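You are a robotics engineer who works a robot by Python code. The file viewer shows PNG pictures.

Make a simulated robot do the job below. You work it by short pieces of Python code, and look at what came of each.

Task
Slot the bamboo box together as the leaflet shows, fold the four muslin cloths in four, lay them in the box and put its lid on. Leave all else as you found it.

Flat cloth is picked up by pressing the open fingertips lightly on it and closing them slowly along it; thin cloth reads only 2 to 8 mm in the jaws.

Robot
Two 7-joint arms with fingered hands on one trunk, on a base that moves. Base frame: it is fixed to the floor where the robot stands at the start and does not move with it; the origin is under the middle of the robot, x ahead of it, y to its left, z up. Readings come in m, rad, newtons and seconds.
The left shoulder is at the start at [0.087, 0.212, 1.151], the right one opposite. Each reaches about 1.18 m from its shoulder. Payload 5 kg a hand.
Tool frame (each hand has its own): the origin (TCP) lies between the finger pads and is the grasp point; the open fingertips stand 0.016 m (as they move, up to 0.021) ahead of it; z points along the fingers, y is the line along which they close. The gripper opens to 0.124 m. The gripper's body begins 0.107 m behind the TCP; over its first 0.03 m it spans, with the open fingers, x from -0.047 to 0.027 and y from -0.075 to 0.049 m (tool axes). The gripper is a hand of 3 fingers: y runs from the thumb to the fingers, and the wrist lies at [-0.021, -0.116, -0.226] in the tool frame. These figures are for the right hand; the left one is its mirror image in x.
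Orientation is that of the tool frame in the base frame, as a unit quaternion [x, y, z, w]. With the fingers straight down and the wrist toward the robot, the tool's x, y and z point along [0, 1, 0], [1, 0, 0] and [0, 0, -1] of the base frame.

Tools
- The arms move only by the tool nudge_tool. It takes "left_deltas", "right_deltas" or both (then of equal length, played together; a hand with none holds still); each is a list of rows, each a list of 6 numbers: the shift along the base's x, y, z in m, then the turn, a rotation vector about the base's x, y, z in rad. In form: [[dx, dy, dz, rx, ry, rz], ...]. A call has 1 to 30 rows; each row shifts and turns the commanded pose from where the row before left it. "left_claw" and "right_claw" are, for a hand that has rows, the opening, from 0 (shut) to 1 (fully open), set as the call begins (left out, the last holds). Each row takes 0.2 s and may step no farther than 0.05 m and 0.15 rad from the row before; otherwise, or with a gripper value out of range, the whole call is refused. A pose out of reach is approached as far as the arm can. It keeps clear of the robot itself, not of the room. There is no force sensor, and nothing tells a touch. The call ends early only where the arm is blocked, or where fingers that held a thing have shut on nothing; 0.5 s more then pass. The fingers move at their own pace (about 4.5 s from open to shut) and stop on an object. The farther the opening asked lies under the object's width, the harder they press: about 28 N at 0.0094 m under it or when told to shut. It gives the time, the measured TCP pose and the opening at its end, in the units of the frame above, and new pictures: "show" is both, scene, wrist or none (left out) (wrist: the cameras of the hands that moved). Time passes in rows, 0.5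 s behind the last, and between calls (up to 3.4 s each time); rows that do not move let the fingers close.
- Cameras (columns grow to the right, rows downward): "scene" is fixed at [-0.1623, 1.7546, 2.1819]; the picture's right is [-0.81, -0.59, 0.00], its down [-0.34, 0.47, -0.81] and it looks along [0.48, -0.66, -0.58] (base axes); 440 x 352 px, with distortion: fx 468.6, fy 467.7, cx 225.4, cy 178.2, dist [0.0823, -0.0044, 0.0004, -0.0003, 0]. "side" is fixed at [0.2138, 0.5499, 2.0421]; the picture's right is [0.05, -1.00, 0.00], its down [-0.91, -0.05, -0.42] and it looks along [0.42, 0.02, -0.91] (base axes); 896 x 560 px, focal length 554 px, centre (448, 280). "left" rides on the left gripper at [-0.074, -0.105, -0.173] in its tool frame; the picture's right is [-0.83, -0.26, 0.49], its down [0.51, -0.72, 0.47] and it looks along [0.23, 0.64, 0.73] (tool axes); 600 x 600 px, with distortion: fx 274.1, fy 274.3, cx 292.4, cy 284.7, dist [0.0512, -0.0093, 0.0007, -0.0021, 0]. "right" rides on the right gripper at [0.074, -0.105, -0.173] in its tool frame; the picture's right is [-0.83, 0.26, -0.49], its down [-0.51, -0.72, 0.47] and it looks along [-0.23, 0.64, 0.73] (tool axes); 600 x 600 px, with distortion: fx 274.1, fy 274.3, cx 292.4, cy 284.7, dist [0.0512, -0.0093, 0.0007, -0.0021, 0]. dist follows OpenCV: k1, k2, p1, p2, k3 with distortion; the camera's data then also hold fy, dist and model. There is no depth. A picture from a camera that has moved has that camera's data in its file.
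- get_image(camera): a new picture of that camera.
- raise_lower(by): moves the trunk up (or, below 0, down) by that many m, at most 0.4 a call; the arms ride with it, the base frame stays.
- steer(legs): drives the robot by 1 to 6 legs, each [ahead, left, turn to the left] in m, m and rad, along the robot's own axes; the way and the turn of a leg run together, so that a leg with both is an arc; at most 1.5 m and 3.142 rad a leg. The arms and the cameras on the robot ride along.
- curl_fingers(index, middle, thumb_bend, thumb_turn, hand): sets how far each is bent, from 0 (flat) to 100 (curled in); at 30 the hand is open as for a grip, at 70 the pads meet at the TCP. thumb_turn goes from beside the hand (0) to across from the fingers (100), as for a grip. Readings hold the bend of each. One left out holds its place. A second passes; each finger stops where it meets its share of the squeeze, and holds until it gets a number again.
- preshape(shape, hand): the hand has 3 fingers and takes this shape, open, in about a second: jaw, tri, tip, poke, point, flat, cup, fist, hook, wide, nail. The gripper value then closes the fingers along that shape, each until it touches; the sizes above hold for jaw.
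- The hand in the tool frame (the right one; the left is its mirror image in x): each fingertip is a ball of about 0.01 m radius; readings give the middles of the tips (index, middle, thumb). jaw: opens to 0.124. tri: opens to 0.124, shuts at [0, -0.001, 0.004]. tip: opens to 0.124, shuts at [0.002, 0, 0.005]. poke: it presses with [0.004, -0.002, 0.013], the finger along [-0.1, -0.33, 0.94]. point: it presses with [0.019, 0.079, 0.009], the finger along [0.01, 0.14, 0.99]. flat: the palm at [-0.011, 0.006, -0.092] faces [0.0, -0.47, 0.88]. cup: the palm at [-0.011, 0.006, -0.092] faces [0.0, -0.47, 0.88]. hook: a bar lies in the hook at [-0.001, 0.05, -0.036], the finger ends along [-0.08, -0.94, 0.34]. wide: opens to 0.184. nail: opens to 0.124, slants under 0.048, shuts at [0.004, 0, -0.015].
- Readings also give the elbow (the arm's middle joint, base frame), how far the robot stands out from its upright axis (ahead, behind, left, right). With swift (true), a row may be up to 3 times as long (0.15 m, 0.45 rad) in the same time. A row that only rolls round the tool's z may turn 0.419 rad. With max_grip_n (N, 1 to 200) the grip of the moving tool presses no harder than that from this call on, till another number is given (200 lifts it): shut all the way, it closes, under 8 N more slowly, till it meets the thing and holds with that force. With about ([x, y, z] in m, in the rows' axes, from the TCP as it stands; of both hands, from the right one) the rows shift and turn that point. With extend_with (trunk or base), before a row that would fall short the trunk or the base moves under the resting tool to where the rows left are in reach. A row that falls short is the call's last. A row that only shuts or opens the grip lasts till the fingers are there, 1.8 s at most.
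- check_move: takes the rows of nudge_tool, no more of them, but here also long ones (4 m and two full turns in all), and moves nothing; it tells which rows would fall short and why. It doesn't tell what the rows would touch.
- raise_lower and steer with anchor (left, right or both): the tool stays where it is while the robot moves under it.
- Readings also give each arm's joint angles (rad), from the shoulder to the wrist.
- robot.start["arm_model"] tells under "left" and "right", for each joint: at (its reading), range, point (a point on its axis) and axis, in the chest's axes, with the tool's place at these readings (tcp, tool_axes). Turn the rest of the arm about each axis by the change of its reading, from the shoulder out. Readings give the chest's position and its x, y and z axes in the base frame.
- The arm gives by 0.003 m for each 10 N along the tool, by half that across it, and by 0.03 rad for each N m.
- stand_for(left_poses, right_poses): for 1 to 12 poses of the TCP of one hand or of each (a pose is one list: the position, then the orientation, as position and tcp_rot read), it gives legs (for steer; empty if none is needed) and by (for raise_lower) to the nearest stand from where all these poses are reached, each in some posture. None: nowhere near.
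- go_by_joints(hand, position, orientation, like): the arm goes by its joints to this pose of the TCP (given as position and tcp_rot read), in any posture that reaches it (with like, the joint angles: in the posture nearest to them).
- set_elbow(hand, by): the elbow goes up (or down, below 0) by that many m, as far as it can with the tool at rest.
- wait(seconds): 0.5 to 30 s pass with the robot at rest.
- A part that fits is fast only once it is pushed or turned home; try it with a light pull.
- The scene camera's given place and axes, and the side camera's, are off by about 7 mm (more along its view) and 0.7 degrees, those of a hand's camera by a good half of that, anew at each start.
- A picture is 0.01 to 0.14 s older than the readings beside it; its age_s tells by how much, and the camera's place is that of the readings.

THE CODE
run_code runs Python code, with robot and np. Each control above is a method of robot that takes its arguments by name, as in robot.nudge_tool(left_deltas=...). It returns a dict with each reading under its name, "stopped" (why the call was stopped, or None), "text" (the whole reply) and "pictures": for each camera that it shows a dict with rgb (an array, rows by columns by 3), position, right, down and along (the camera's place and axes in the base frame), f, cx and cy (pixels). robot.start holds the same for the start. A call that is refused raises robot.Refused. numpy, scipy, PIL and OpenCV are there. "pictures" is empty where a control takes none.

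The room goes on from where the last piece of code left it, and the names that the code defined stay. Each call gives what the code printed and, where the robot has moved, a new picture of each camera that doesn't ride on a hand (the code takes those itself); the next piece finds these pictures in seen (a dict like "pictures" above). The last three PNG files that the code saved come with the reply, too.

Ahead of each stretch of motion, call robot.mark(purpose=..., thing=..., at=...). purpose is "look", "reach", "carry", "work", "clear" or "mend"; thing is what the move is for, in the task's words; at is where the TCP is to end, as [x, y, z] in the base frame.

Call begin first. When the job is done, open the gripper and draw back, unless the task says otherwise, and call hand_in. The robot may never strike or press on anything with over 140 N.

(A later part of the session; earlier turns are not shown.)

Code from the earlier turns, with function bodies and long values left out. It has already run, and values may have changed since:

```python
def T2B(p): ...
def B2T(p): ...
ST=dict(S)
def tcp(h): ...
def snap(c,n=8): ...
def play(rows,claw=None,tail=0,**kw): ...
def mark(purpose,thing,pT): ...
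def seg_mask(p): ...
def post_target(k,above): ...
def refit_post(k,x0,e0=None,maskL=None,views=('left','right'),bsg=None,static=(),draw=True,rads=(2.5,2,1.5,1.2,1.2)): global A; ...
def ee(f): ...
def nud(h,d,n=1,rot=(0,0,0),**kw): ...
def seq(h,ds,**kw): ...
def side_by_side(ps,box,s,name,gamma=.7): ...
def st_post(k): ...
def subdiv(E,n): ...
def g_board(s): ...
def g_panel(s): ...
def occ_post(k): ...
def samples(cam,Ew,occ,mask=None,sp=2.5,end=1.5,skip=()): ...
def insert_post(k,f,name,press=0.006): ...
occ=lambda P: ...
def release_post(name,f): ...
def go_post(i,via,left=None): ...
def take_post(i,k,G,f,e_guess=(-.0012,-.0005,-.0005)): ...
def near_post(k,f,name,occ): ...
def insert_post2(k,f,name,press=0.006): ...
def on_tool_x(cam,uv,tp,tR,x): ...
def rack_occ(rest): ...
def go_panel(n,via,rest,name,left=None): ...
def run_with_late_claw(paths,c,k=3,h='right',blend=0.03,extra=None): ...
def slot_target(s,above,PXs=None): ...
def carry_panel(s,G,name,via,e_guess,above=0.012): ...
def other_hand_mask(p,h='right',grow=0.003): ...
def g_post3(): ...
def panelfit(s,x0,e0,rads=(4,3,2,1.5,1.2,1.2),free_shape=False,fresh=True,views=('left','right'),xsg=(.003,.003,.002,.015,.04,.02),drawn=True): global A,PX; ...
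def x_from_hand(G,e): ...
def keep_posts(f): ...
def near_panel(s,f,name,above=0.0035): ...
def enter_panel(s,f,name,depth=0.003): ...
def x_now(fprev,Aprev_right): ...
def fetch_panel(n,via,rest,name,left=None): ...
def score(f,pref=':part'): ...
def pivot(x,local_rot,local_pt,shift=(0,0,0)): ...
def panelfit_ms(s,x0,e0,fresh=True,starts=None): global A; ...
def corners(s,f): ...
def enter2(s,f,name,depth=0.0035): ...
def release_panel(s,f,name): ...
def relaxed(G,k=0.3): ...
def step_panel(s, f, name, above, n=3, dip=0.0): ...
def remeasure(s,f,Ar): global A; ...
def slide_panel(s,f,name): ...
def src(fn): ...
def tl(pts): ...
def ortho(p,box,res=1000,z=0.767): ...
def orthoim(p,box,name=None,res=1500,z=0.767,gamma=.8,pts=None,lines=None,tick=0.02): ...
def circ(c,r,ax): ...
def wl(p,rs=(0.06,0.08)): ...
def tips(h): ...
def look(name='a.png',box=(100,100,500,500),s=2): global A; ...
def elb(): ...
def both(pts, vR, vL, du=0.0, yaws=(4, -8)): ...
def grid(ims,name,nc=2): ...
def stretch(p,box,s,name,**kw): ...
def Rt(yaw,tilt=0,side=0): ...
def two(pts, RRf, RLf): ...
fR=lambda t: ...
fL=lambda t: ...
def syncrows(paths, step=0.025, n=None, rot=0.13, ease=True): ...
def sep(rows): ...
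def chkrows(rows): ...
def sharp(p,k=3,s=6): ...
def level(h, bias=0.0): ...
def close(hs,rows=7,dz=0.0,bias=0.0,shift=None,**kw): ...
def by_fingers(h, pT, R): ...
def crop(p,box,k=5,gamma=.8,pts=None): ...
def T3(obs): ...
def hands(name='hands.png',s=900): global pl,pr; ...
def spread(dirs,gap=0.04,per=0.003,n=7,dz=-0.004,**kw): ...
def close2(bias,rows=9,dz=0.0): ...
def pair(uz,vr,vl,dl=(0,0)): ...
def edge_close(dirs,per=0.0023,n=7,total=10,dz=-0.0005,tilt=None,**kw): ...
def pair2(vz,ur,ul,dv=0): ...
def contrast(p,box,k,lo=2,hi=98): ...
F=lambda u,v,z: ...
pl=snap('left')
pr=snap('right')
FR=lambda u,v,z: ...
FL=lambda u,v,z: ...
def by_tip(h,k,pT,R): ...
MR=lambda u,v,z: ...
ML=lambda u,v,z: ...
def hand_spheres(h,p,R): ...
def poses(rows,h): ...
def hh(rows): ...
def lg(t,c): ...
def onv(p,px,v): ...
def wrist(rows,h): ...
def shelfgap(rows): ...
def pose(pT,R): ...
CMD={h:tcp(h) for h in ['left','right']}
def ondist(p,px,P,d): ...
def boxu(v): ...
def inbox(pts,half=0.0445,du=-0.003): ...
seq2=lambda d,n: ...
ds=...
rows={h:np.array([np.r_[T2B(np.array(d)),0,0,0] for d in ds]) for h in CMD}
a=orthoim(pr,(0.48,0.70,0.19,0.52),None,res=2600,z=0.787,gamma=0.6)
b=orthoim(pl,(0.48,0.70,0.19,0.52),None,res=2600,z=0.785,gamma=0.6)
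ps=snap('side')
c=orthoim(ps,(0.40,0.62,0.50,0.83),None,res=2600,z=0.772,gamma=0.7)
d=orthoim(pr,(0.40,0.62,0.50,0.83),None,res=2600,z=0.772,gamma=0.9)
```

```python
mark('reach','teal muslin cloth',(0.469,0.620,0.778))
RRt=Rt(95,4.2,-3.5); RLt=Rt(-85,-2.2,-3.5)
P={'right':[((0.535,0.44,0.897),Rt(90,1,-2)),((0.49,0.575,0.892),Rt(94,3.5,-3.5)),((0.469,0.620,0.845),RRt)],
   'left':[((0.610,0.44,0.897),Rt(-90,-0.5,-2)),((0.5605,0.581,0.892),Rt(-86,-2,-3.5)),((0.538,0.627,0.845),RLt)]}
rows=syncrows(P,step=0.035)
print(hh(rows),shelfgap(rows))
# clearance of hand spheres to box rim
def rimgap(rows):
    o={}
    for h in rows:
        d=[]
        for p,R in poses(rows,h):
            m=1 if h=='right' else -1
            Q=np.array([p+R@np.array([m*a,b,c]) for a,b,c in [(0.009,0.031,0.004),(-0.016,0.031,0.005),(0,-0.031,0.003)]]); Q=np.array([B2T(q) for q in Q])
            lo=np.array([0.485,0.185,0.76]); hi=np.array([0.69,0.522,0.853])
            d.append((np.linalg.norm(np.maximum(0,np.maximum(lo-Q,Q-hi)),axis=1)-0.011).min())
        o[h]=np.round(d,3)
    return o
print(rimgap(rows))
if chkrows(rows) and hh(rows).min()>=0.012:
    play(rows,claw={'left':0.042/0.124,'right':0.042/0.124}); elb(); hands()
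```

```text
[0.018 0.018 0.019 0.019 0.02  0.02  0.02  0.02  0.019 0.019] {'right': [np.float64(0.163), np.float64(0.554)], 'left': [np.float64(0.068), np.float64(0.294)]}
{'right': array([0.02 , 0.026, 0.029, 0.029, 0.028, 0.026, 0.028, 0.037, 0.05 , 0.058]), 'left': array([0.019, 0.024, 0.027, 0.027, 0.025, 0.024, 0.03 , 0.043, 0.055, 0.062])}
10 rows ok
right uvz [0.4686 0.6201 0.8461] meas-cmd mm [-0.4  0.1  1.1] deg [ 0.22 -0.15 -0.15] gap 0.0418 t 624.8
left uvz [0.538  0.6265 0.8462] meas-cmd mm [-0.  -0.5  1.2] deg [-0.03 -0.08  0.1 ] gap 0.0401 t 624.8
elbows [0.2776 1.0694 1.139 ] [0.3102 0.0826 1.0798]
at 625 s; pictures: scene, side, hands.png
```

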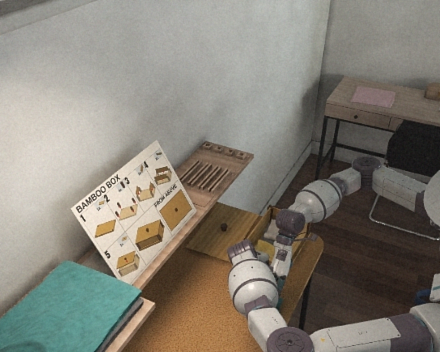

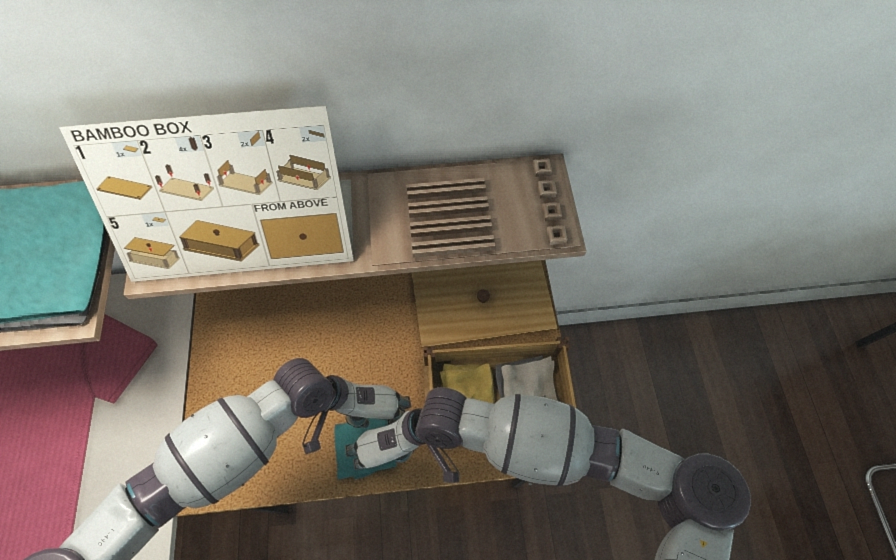

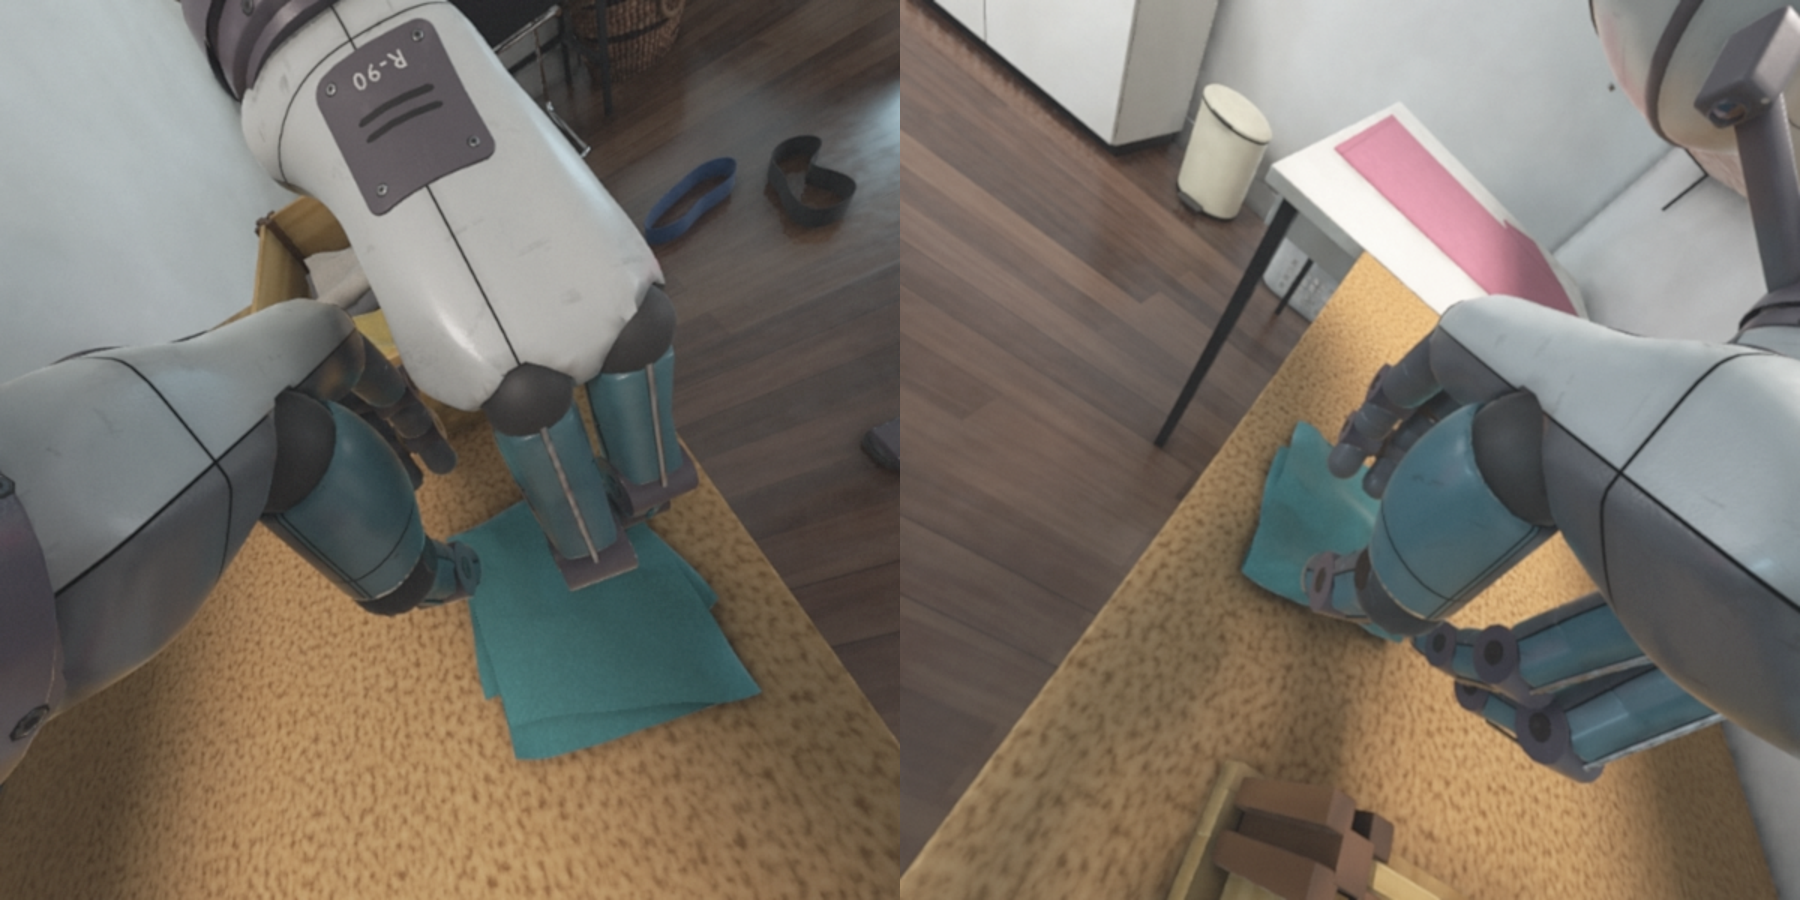

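```python
a=orthoim(pl,(0.41,0.60,0.55,0.77),None,res=4000,z=0.770,gamma=0.6,tick=0.01)
b=orthoim(pr,(0.41,0.60,0.55,0.77),None,res=4000,z=0.770,gamma=0.6,tick=0.01)
c=crop(pl,(290,320,520,520),4,0.6); d=crop(pr,(215,270,365,440),5,0.6)
grid([a,b,c,d],'c.png',2)
```

```text
at 625 s; pictures: c.png
```

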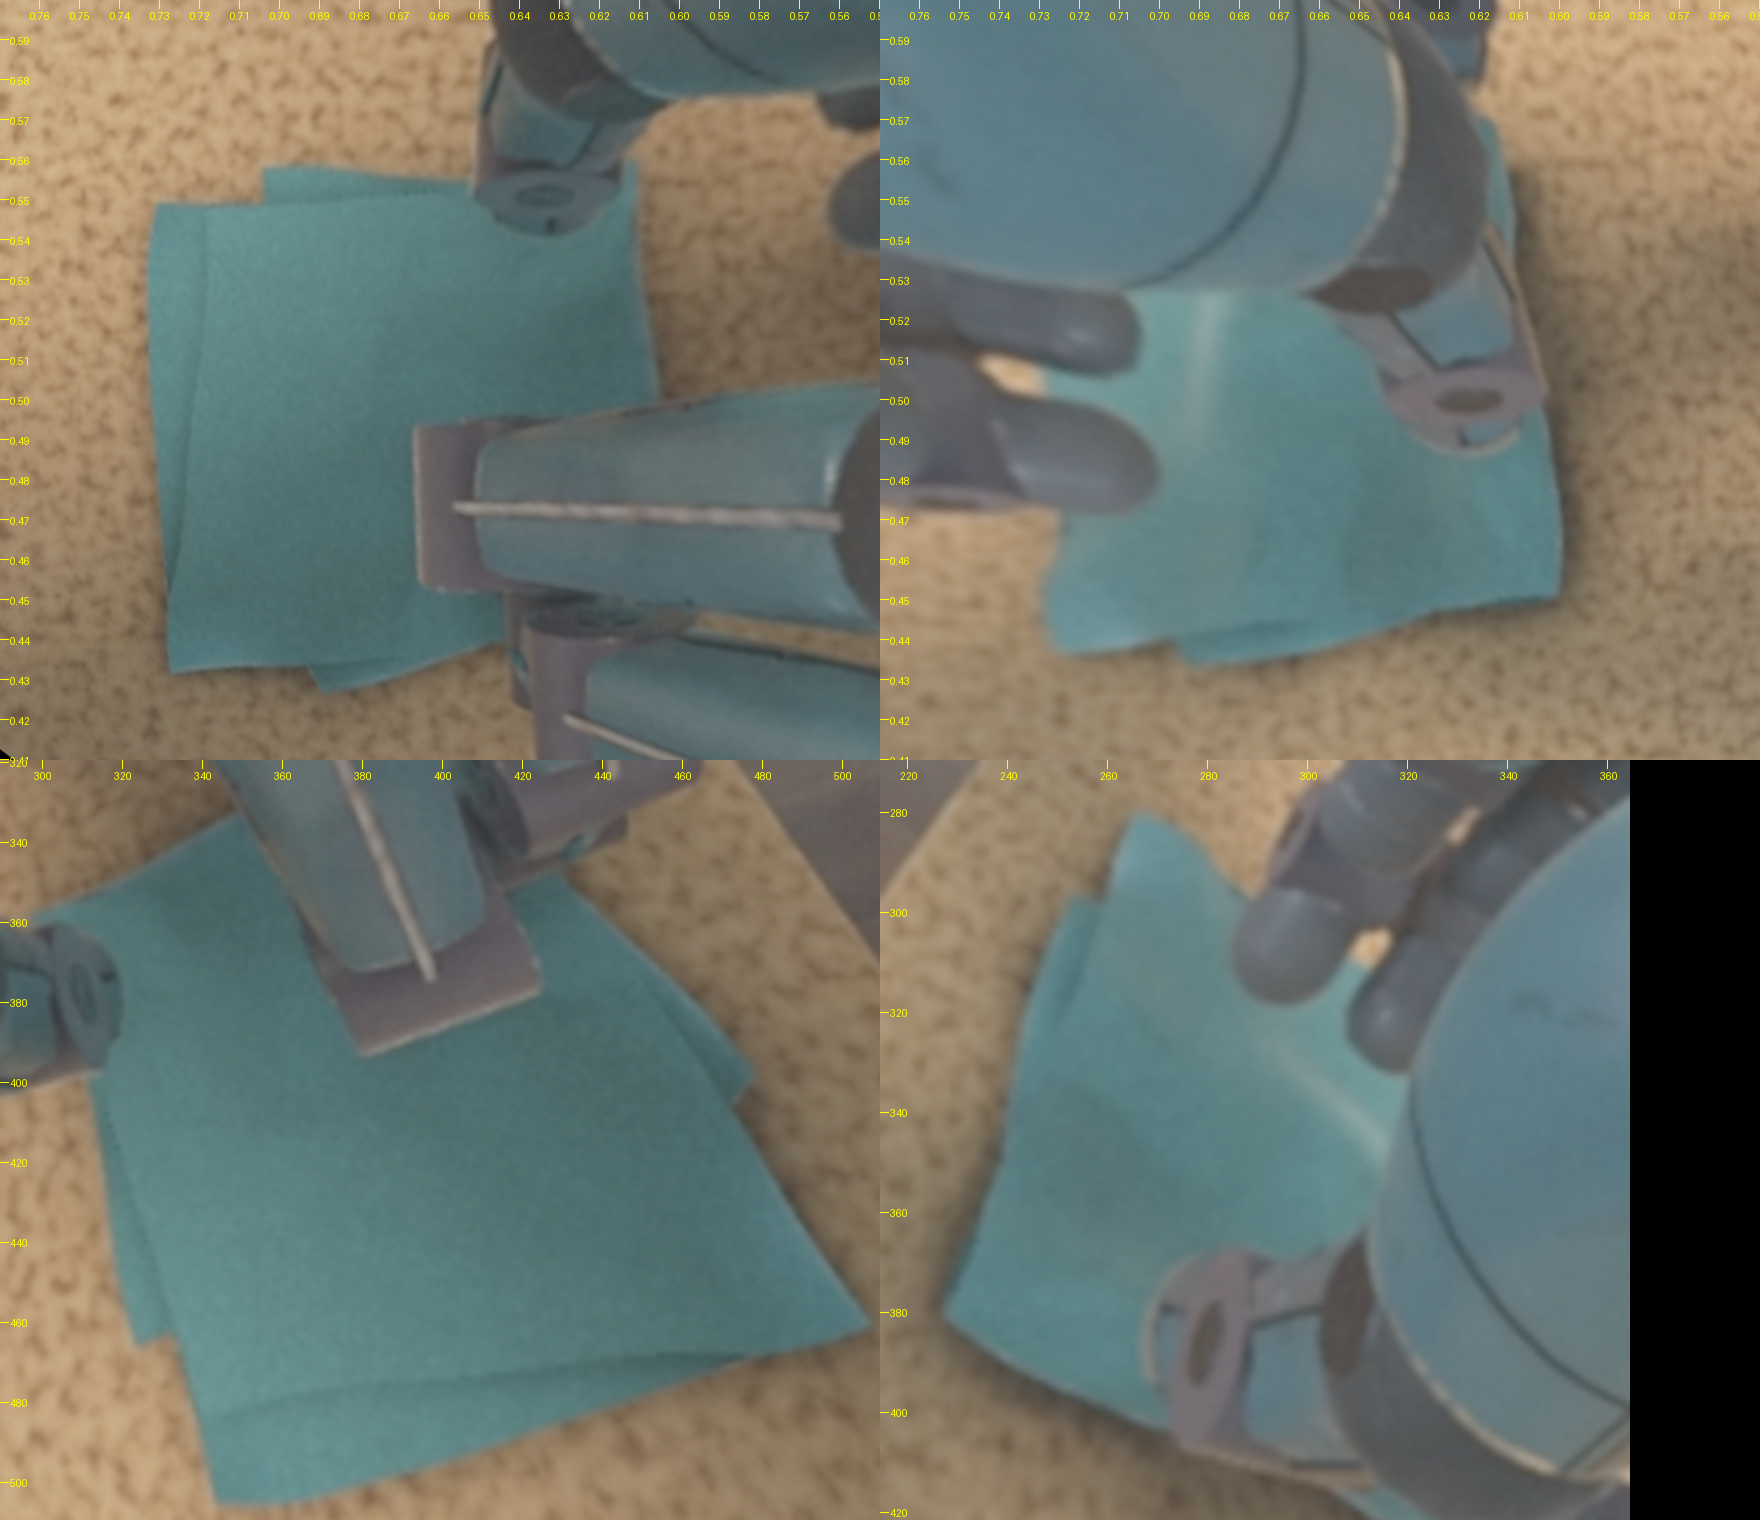

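```python
for h in CMD:
    p,R=tcp(h); T=np.array([T2B(t) for t in tips(h)]); print(h,((T-p)@R).round(4).tolist())
RRt=Rt(95,3.6,-3.5); RLt=Rt(-85,-1.9,-3.5)
# crease: v(u)
cv=lambda u: np.interp(u,[0.45,0.47,0.50,0.535,0.56],[0.599,0.600,0.604,0.610,0.611])
print(cv(0.472),cv(0.54))
pr_=(0.4675,0.6265); pl_=(0.5355,0.6355)
P={'right':[((*pr_,0.800),RRt),((*pr_,0.7815),RRt)],'left':[((*pl_,0.800),RLt),((*pl_,0.7810),RLt)]}
rows=syncrows(P,step=0.014)
print(hh(rows))
if chkrows(rows) and hh(rows).min()>=0.012:
    play(rows,claw={'left':0.054/0.124,'right':0.054/0.124})
    for h in CMD: print(h,tips(h).round(4).tolist())
    hands()
```

```text
left [[-0.0081, 0.0303, 0.0041], [0.0154, 0.0307, 0.0052], [-0.0002, -0.0315, 0.0044]]
right [[0.0086, 0.0307, 0.0046], [-0.0158, 0.0305, 0.0045], [-0.0002, -0.0324, 0.0026]]
0.6002666666666666 0.6102
[0.019 0.019 0.019 0.019 0.019 0.019 0.019]
7 rows ok
right uvz [0.4672 0.627  0.7822] meas-cmd mm [-0.3  0.5  0.7] deg [ 0.02  0.17 -0.18] gap 0.0526 t 626.8
left uvz [0.5359 0.6354 0.7822] meas-cmd mm [ 0.4 -0.1  1.2] deg [ 0.27 -0.05  0.1 ] gap 0.05 t 626.8
left [[0.5306, 0.5992, 0.776], [0.5539, 0.6007, 0.7747], [0.5325, 0.672, 0.7802]]
right [[0.4572, 0.6629, 0.7786], [0.4796, 0.6643, 0.7803], [0.4705, 0.5896, 0.7773]]
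at 627 s; pictures: scene, side, hands.png
```

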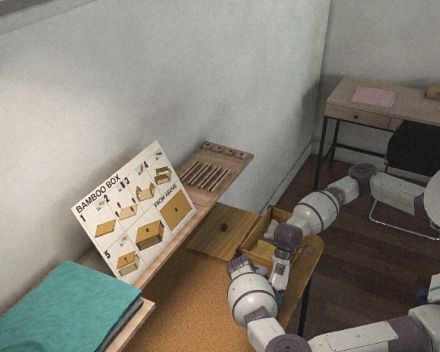

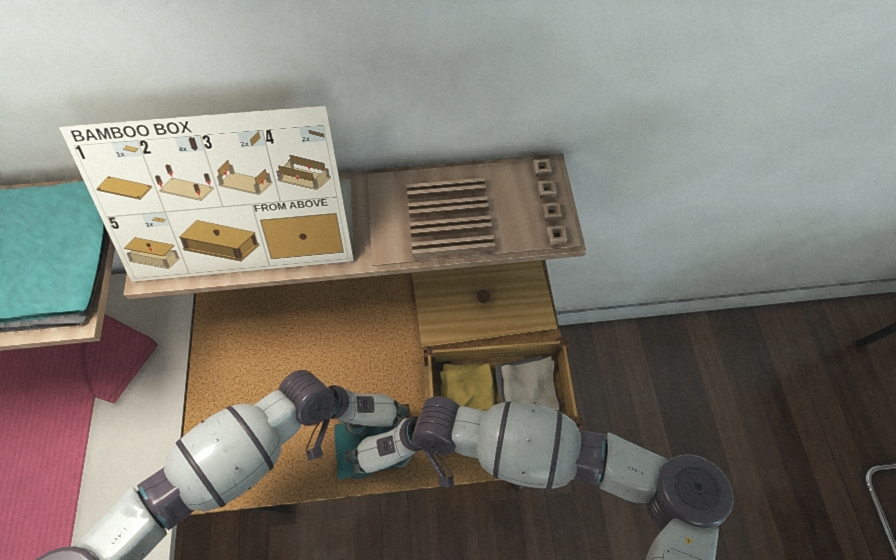

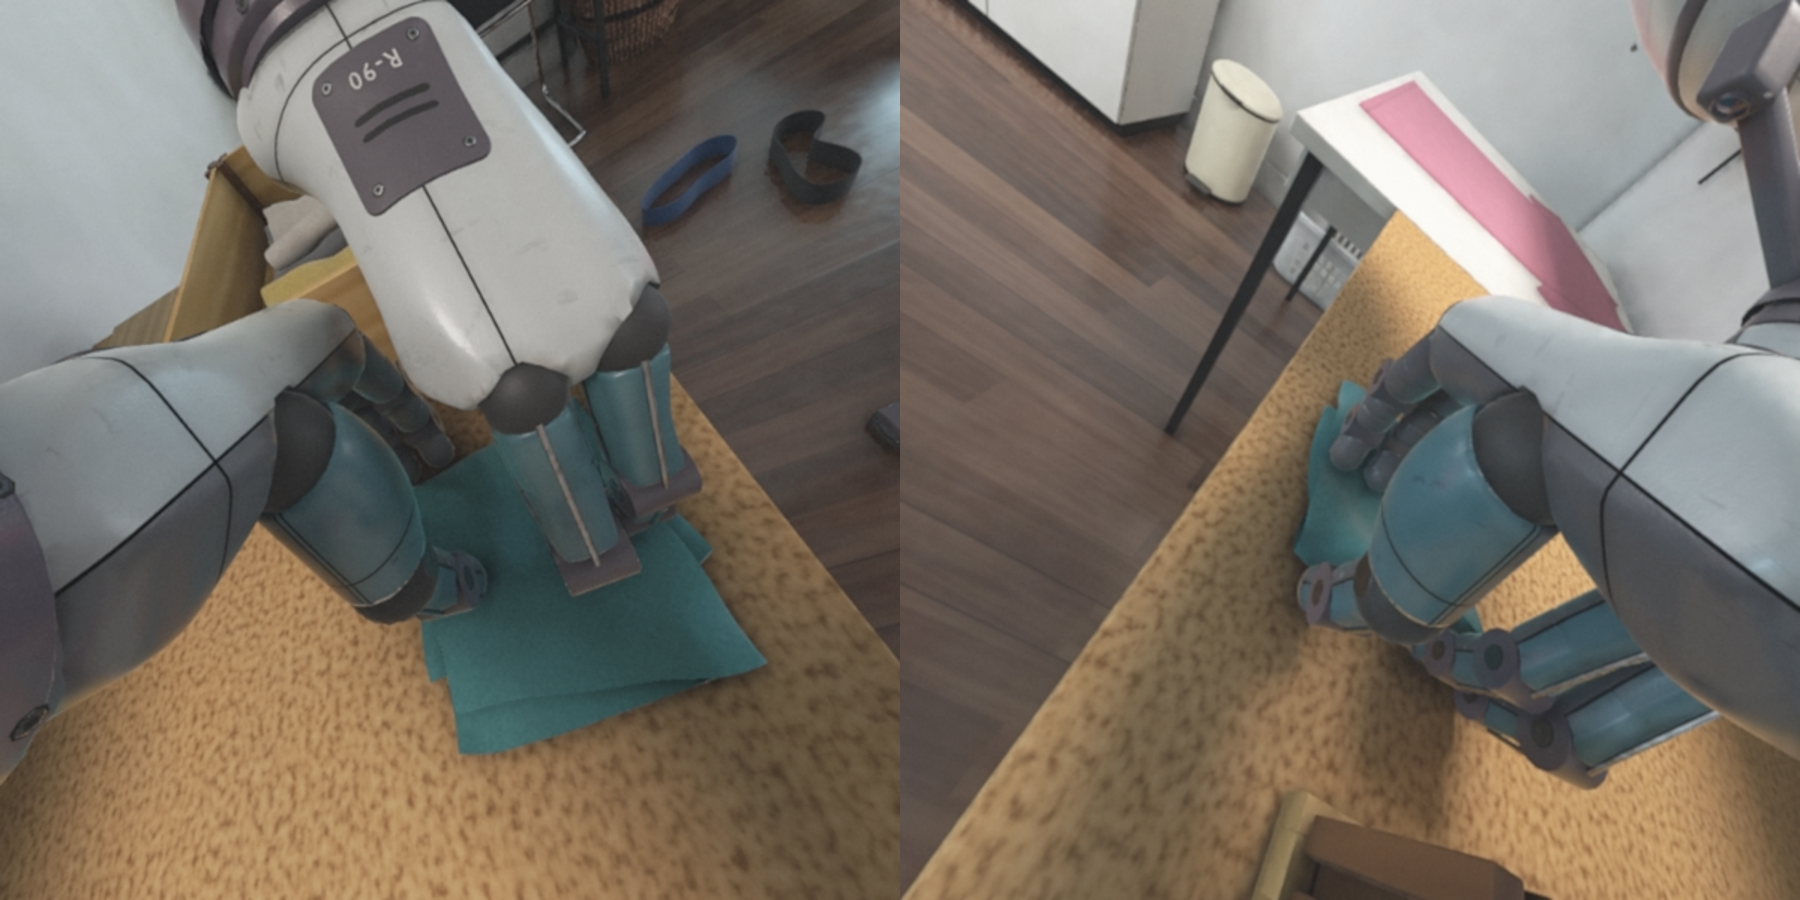

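```python
play(seq2((0,0,-0.0036),1))
d=(-0.087,0.996)
edge_close({'right':d,'left':d},per=0.0009,n=9,total=12,dz=-0.0002)
hands()
a=orthoim(pl,(0.41,0.60,0.55,0.77),None,res=4000,z=0.770,gamma=0.6,tick=0.01)
b=orthoim(pr,(0.41,0.60,0.55,0.77),None,res=4000,z=0.770,gamma=0.6,tick=0.01)
grid([a,b],'c.png',2)
```

```text
left uvz [0.5356 0.635  0.7801] meas-cmd mm [ 0.1 -0.5  2.7] deg [ 0.26 -0.17  0.09] gap 0.0502 t 627.2
right uvz [0.4666 0.6269 0.7814] meas-cmd mm [-0.9  0.4  3.5] deg [-0.1   0.17 -0.18] gap 0.0527 t 627.2
right uvz [0.467  0.6345 0.7822] meas-cmd mm [ 0.2 -0.1  4.5] deg [ 0.01 -0.06 -0.18] gap 0.0 t 632.5
left uvz [0.5347 0.6426 0.7801] meas-cmd mm [-0.1 -1.   2.9] deg [ 0.27 -0.05  0.1 ] gap 0.0 t 632.5
right [[0.4581, 0.6359, 0.7772], [0.4835, 0.6393, 0.7767], [0.4694, 0.619, 0.7775]] [70.0, 71.0, 67.0, 100.0]
left [[0.5267, 0.6329, 0.7743], [0.5512, 0.6408, 0.7745], [0.5303, 0.657, 0.7776]] [69.0, 71.0, 67.0, 100.0]
at 632 s; pictures: scene, side, hands.png, c.png
```

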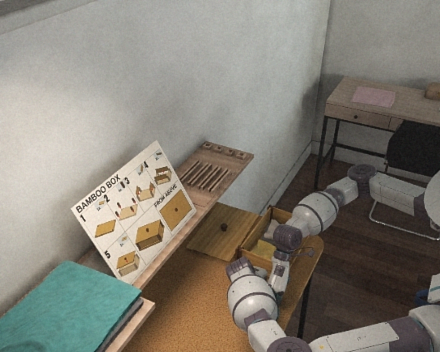

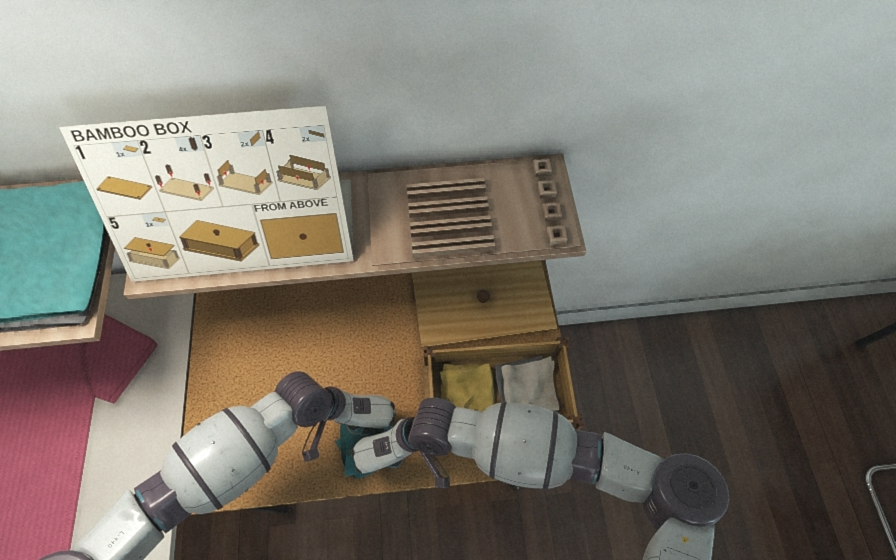

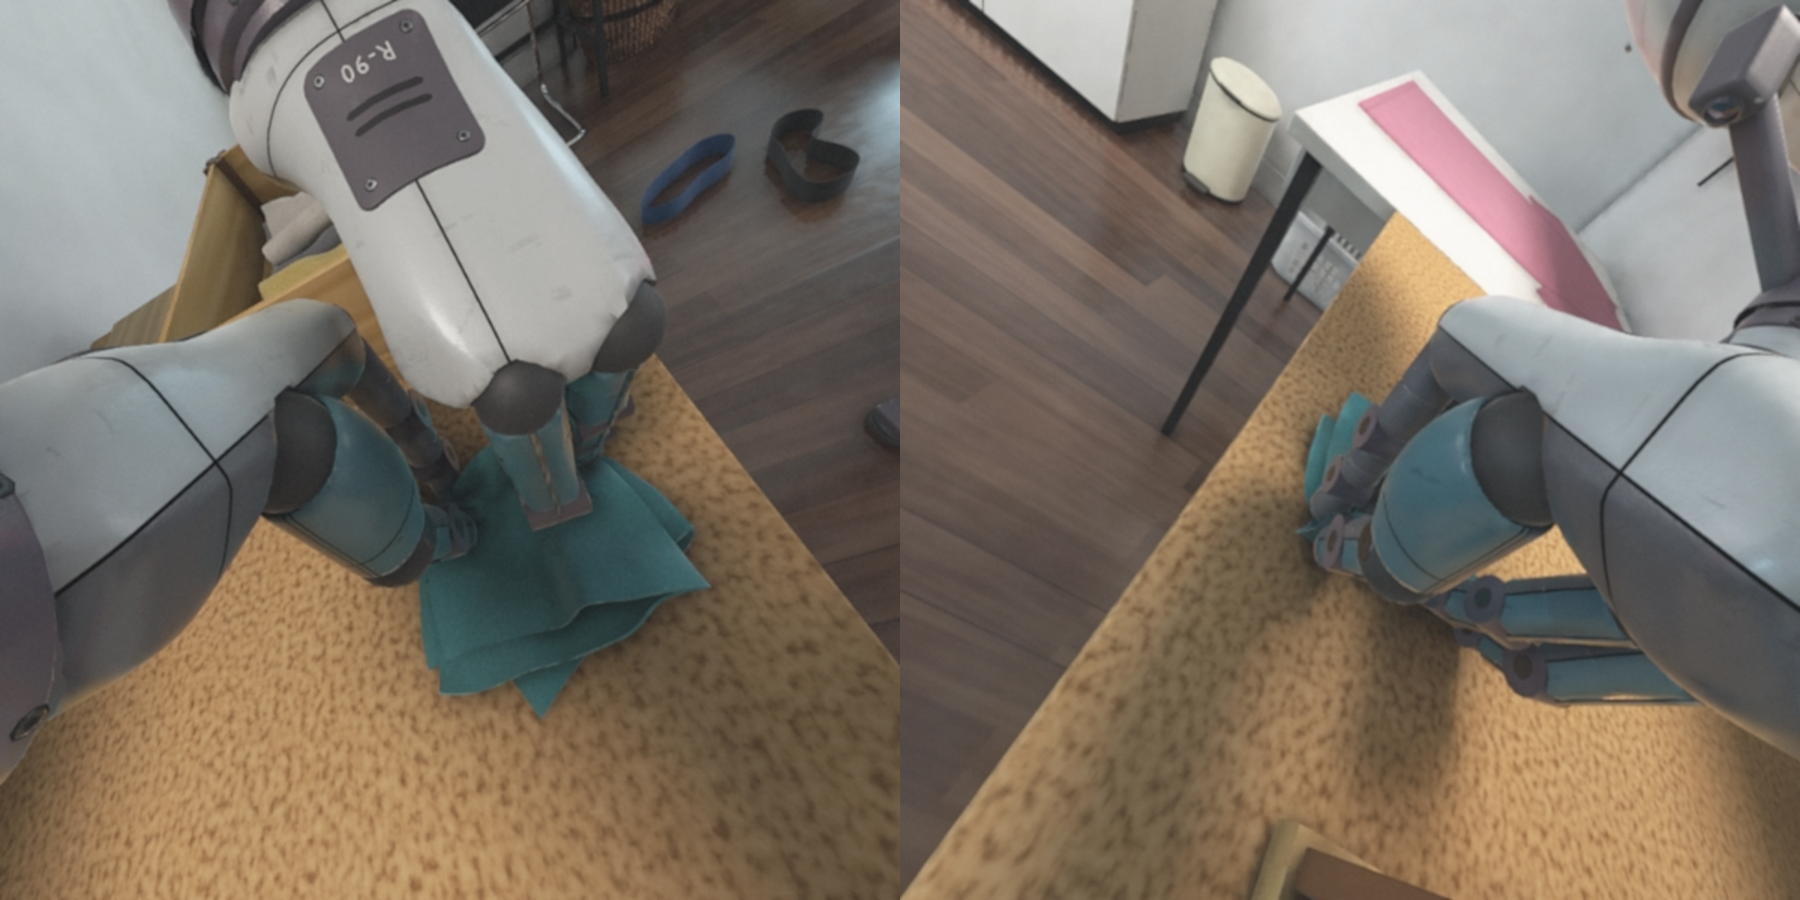

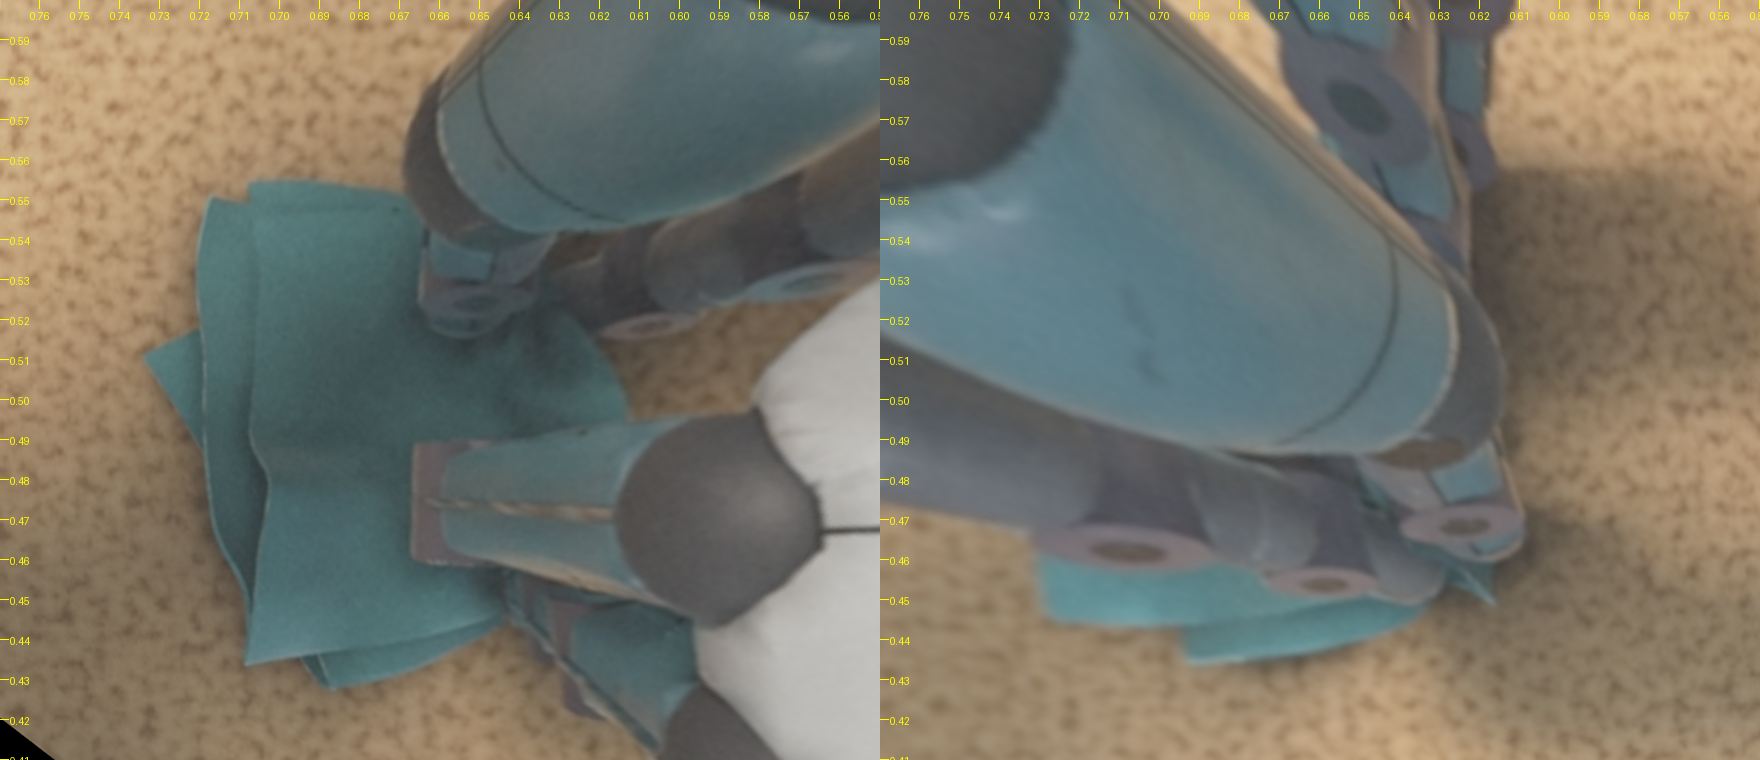

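```python
mark('carry','teal muslin cloth',(0.55,0.385,0.812))
rows={h:np.array([np.r_[T2B(np.array(d)),0,0,0] for d in [(0,0.000,0.006),(0,0.001,0.012),(0.001,0.002,0.015),(0.002,0.002,0.016),(0.002,0.001,0.012)]]) for h in CMD}
play(rows)
for h in CMD: print(h,tips(h).round(4).tolist(),ST[h+'_bend'])
hands()
a=crop(pl,(260,280,500,500),4,0.6); b=crop(pr,(220,250,400,460),4,0.6)
grid([a,b],'c.png',2)
```

```text
left uvz [0.5399 0.6497 0.8394] meas-cmd mm [0.1 0.2 1.2] deg [ 0.26 -0.17  0.09] gap 0.0 t 633.8
right uvz [0.4709 0.6414 0.8399] meas-cmd mm [-0.9  0.8  1.2] deg [ 0.13  0.16 -0.06] gap 0.0 t 633.8
left [[0.5273, 0.6413, 0.8341], [0.5549, 0.6497, 0.8349], [0.5352, 0.6615, 0.8368]] [69.0, 72.0, 68.0, 100.0]
right [[0.462, 0.6427, 0.8349], [0.4874, 0.6462, 0.8344], [0.4734, 0.6259, 0.8351]] [70.0, 71.0, 67.0, 100.0]
at 634 s; pictures: scene, side, hands.png, c.png
```

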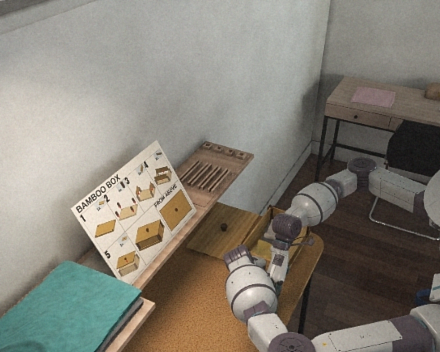

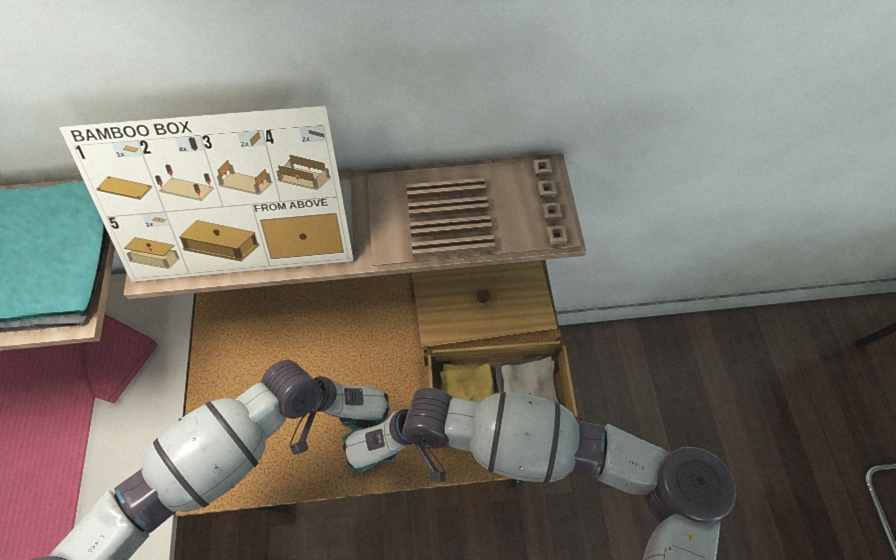

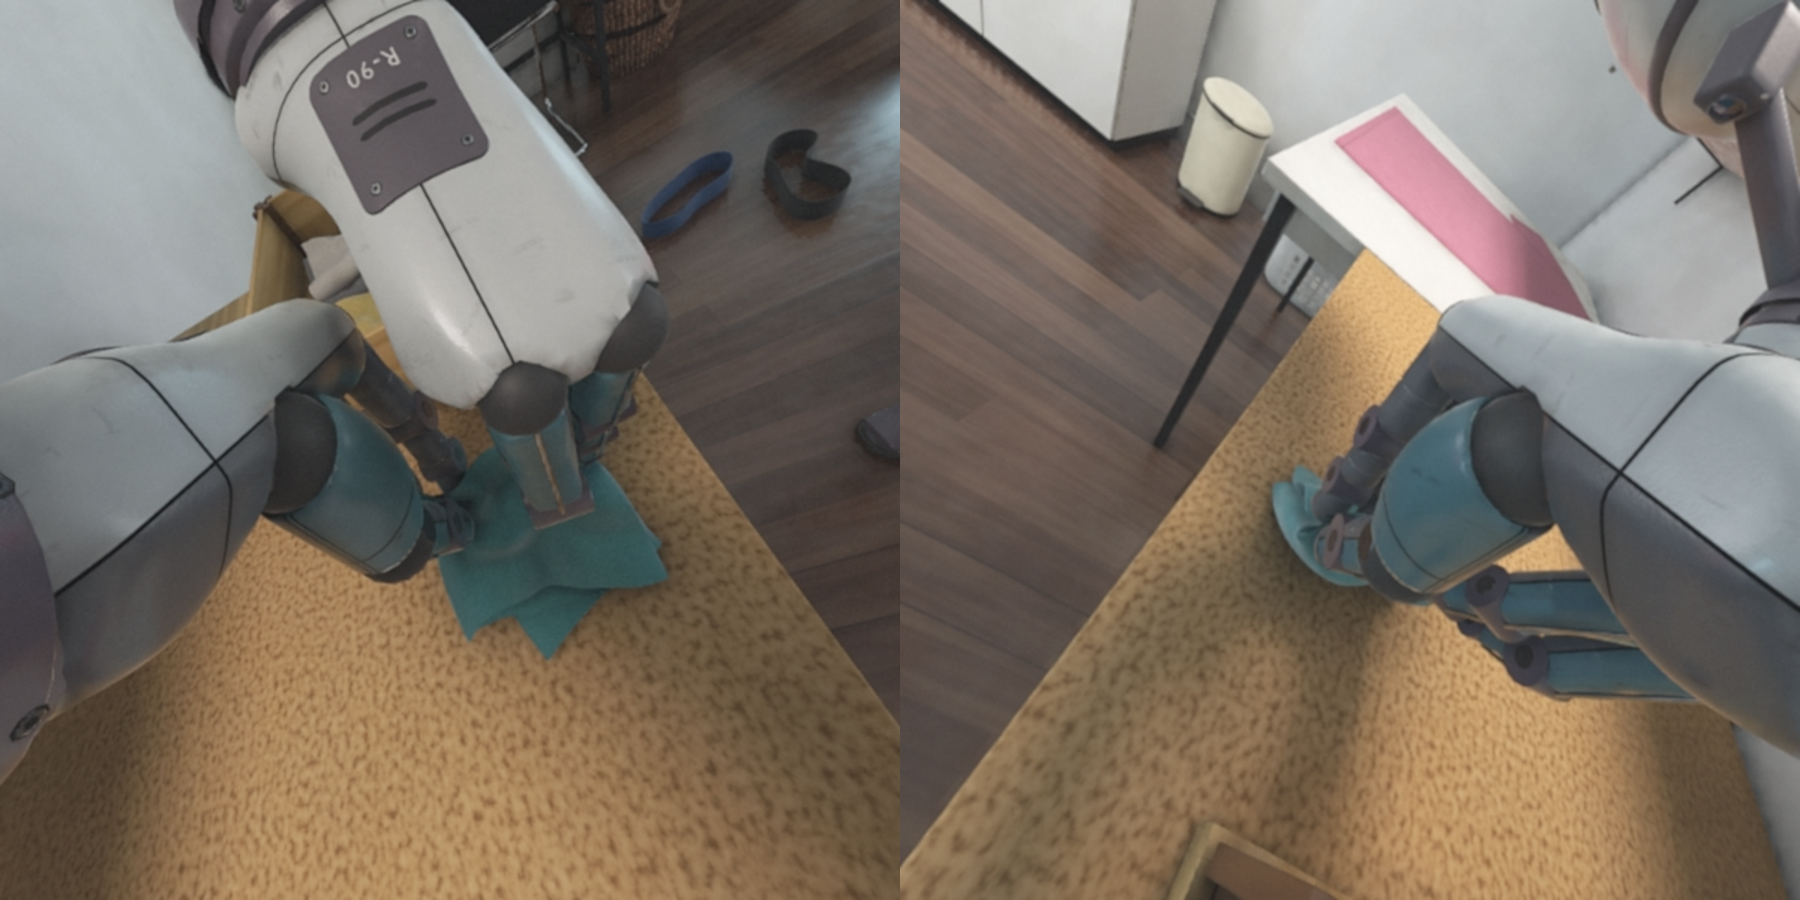

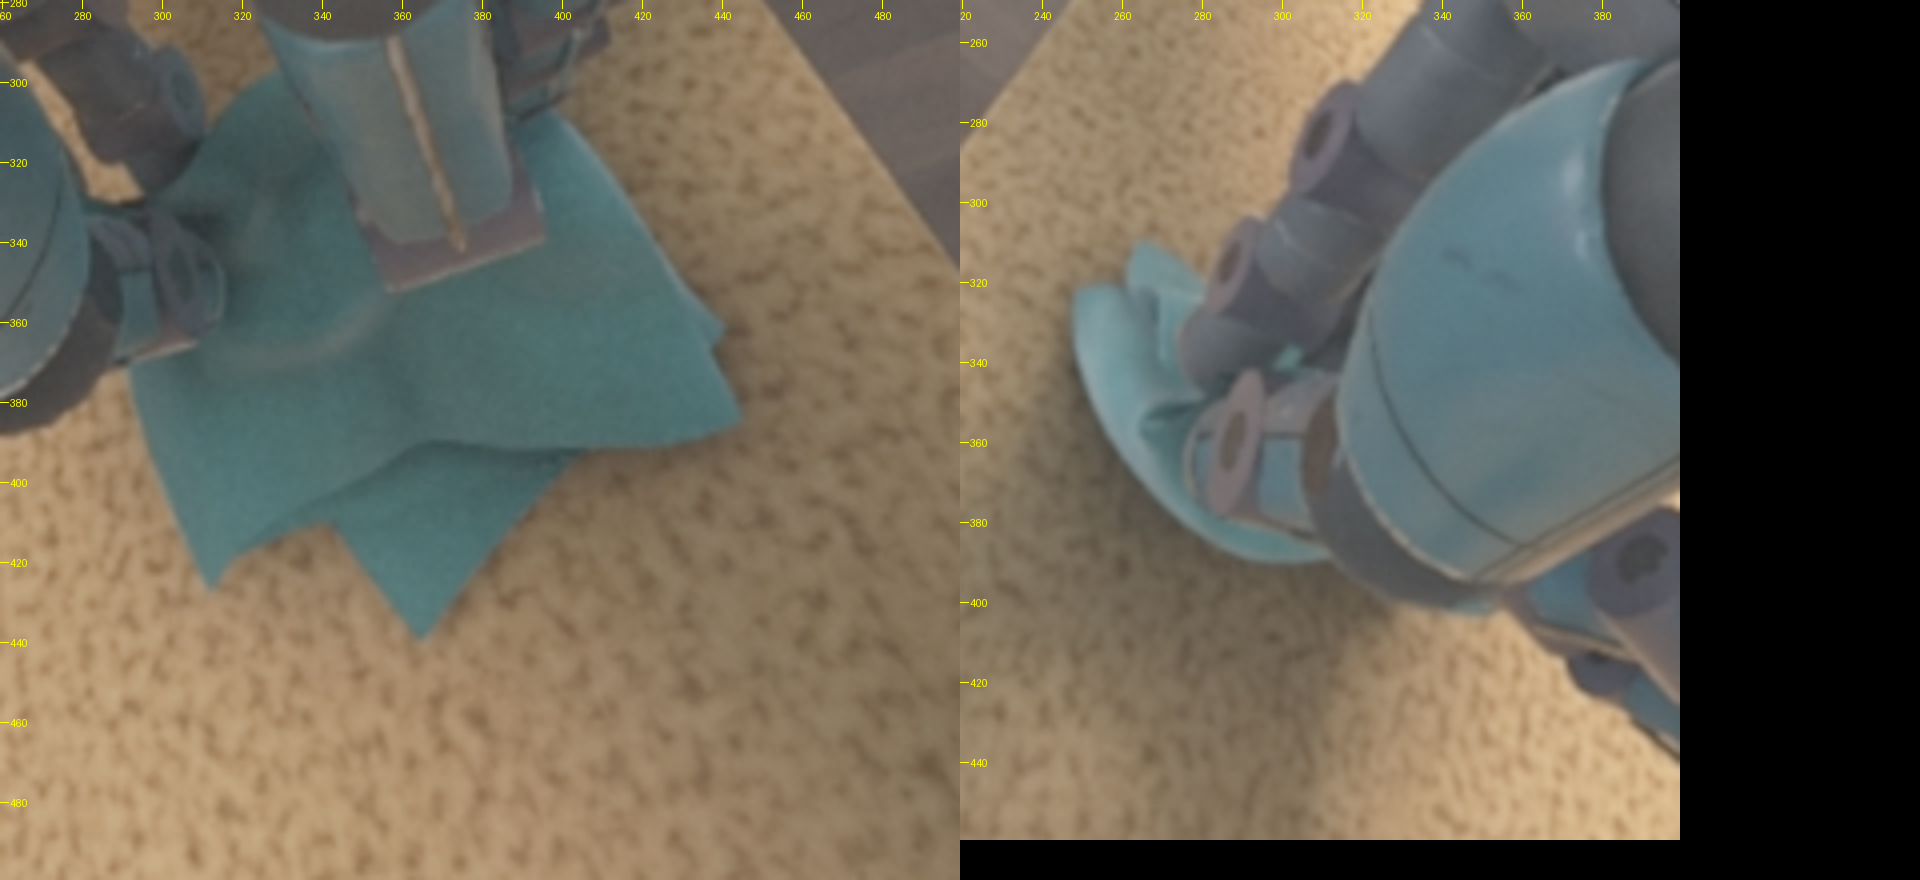

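```python
RR=Rt(88,0,-3.5); RL=Rt(-92,0,-3.5)
def two(c,v,z,yaw,half=0.035,tr=0,tl=0):
    a=np.radians(yaw); d=np.array([np.cos(a),np.sin(a)])*half
    return ((c-d[0],v-d[1],z),Rt(90+yaw,tr,-3.5)),((c+d[0],v+d[1],z),Rt(-90+yaw,tl,-3.5))
W=[two(0.515,0.645,0.885,5,tr=2.5,tl=-1.3),two(0.562,0.612,0.915,1,tr=1,tl=-0.5),two(boxu(0.562)+0.001,0.562,0.917,-2)]
P={'right':[w[0] for w in W],'left':[w[1] for w in W]}
rows=syncrows(P,step=0.02)
print(hh(rows),shelfgap(rows))
if chkrows(rows) and hh(rows).min()>=0.012:
    play(rows); hands()
    a=crop(pl,(260,280,500,500),4,0.6); b=crop(pr,(220,250,440,470),4,0.6)
    grid([a,b],'c.png',2)
```

```text
[0.018 0.018 0.019 0.02  0.02  0.02  0.02  0.02  0.02  0.02  0.02  0.02 ] {'right': [np.float64(0.157), np.float64(0.522)], 'left': [np.float64(0.051), np.float64(0.266)]}
12 rows ok
right uvz [0.5595 0.564  0.9179] meas-cmd mm [0.3 0.8 0.9] deg [ 0.22 -0.08  0.38] gap 0.0 t 636.8
left uvz [0.63   0.5608 0.9177] meas-cmd mm [0.9 0.  0.7] deg [-0.01 -0.05  0.26] gap 0.0 t 636.8
at 638 s; pictures: scene, side, hands.png, c.png
```

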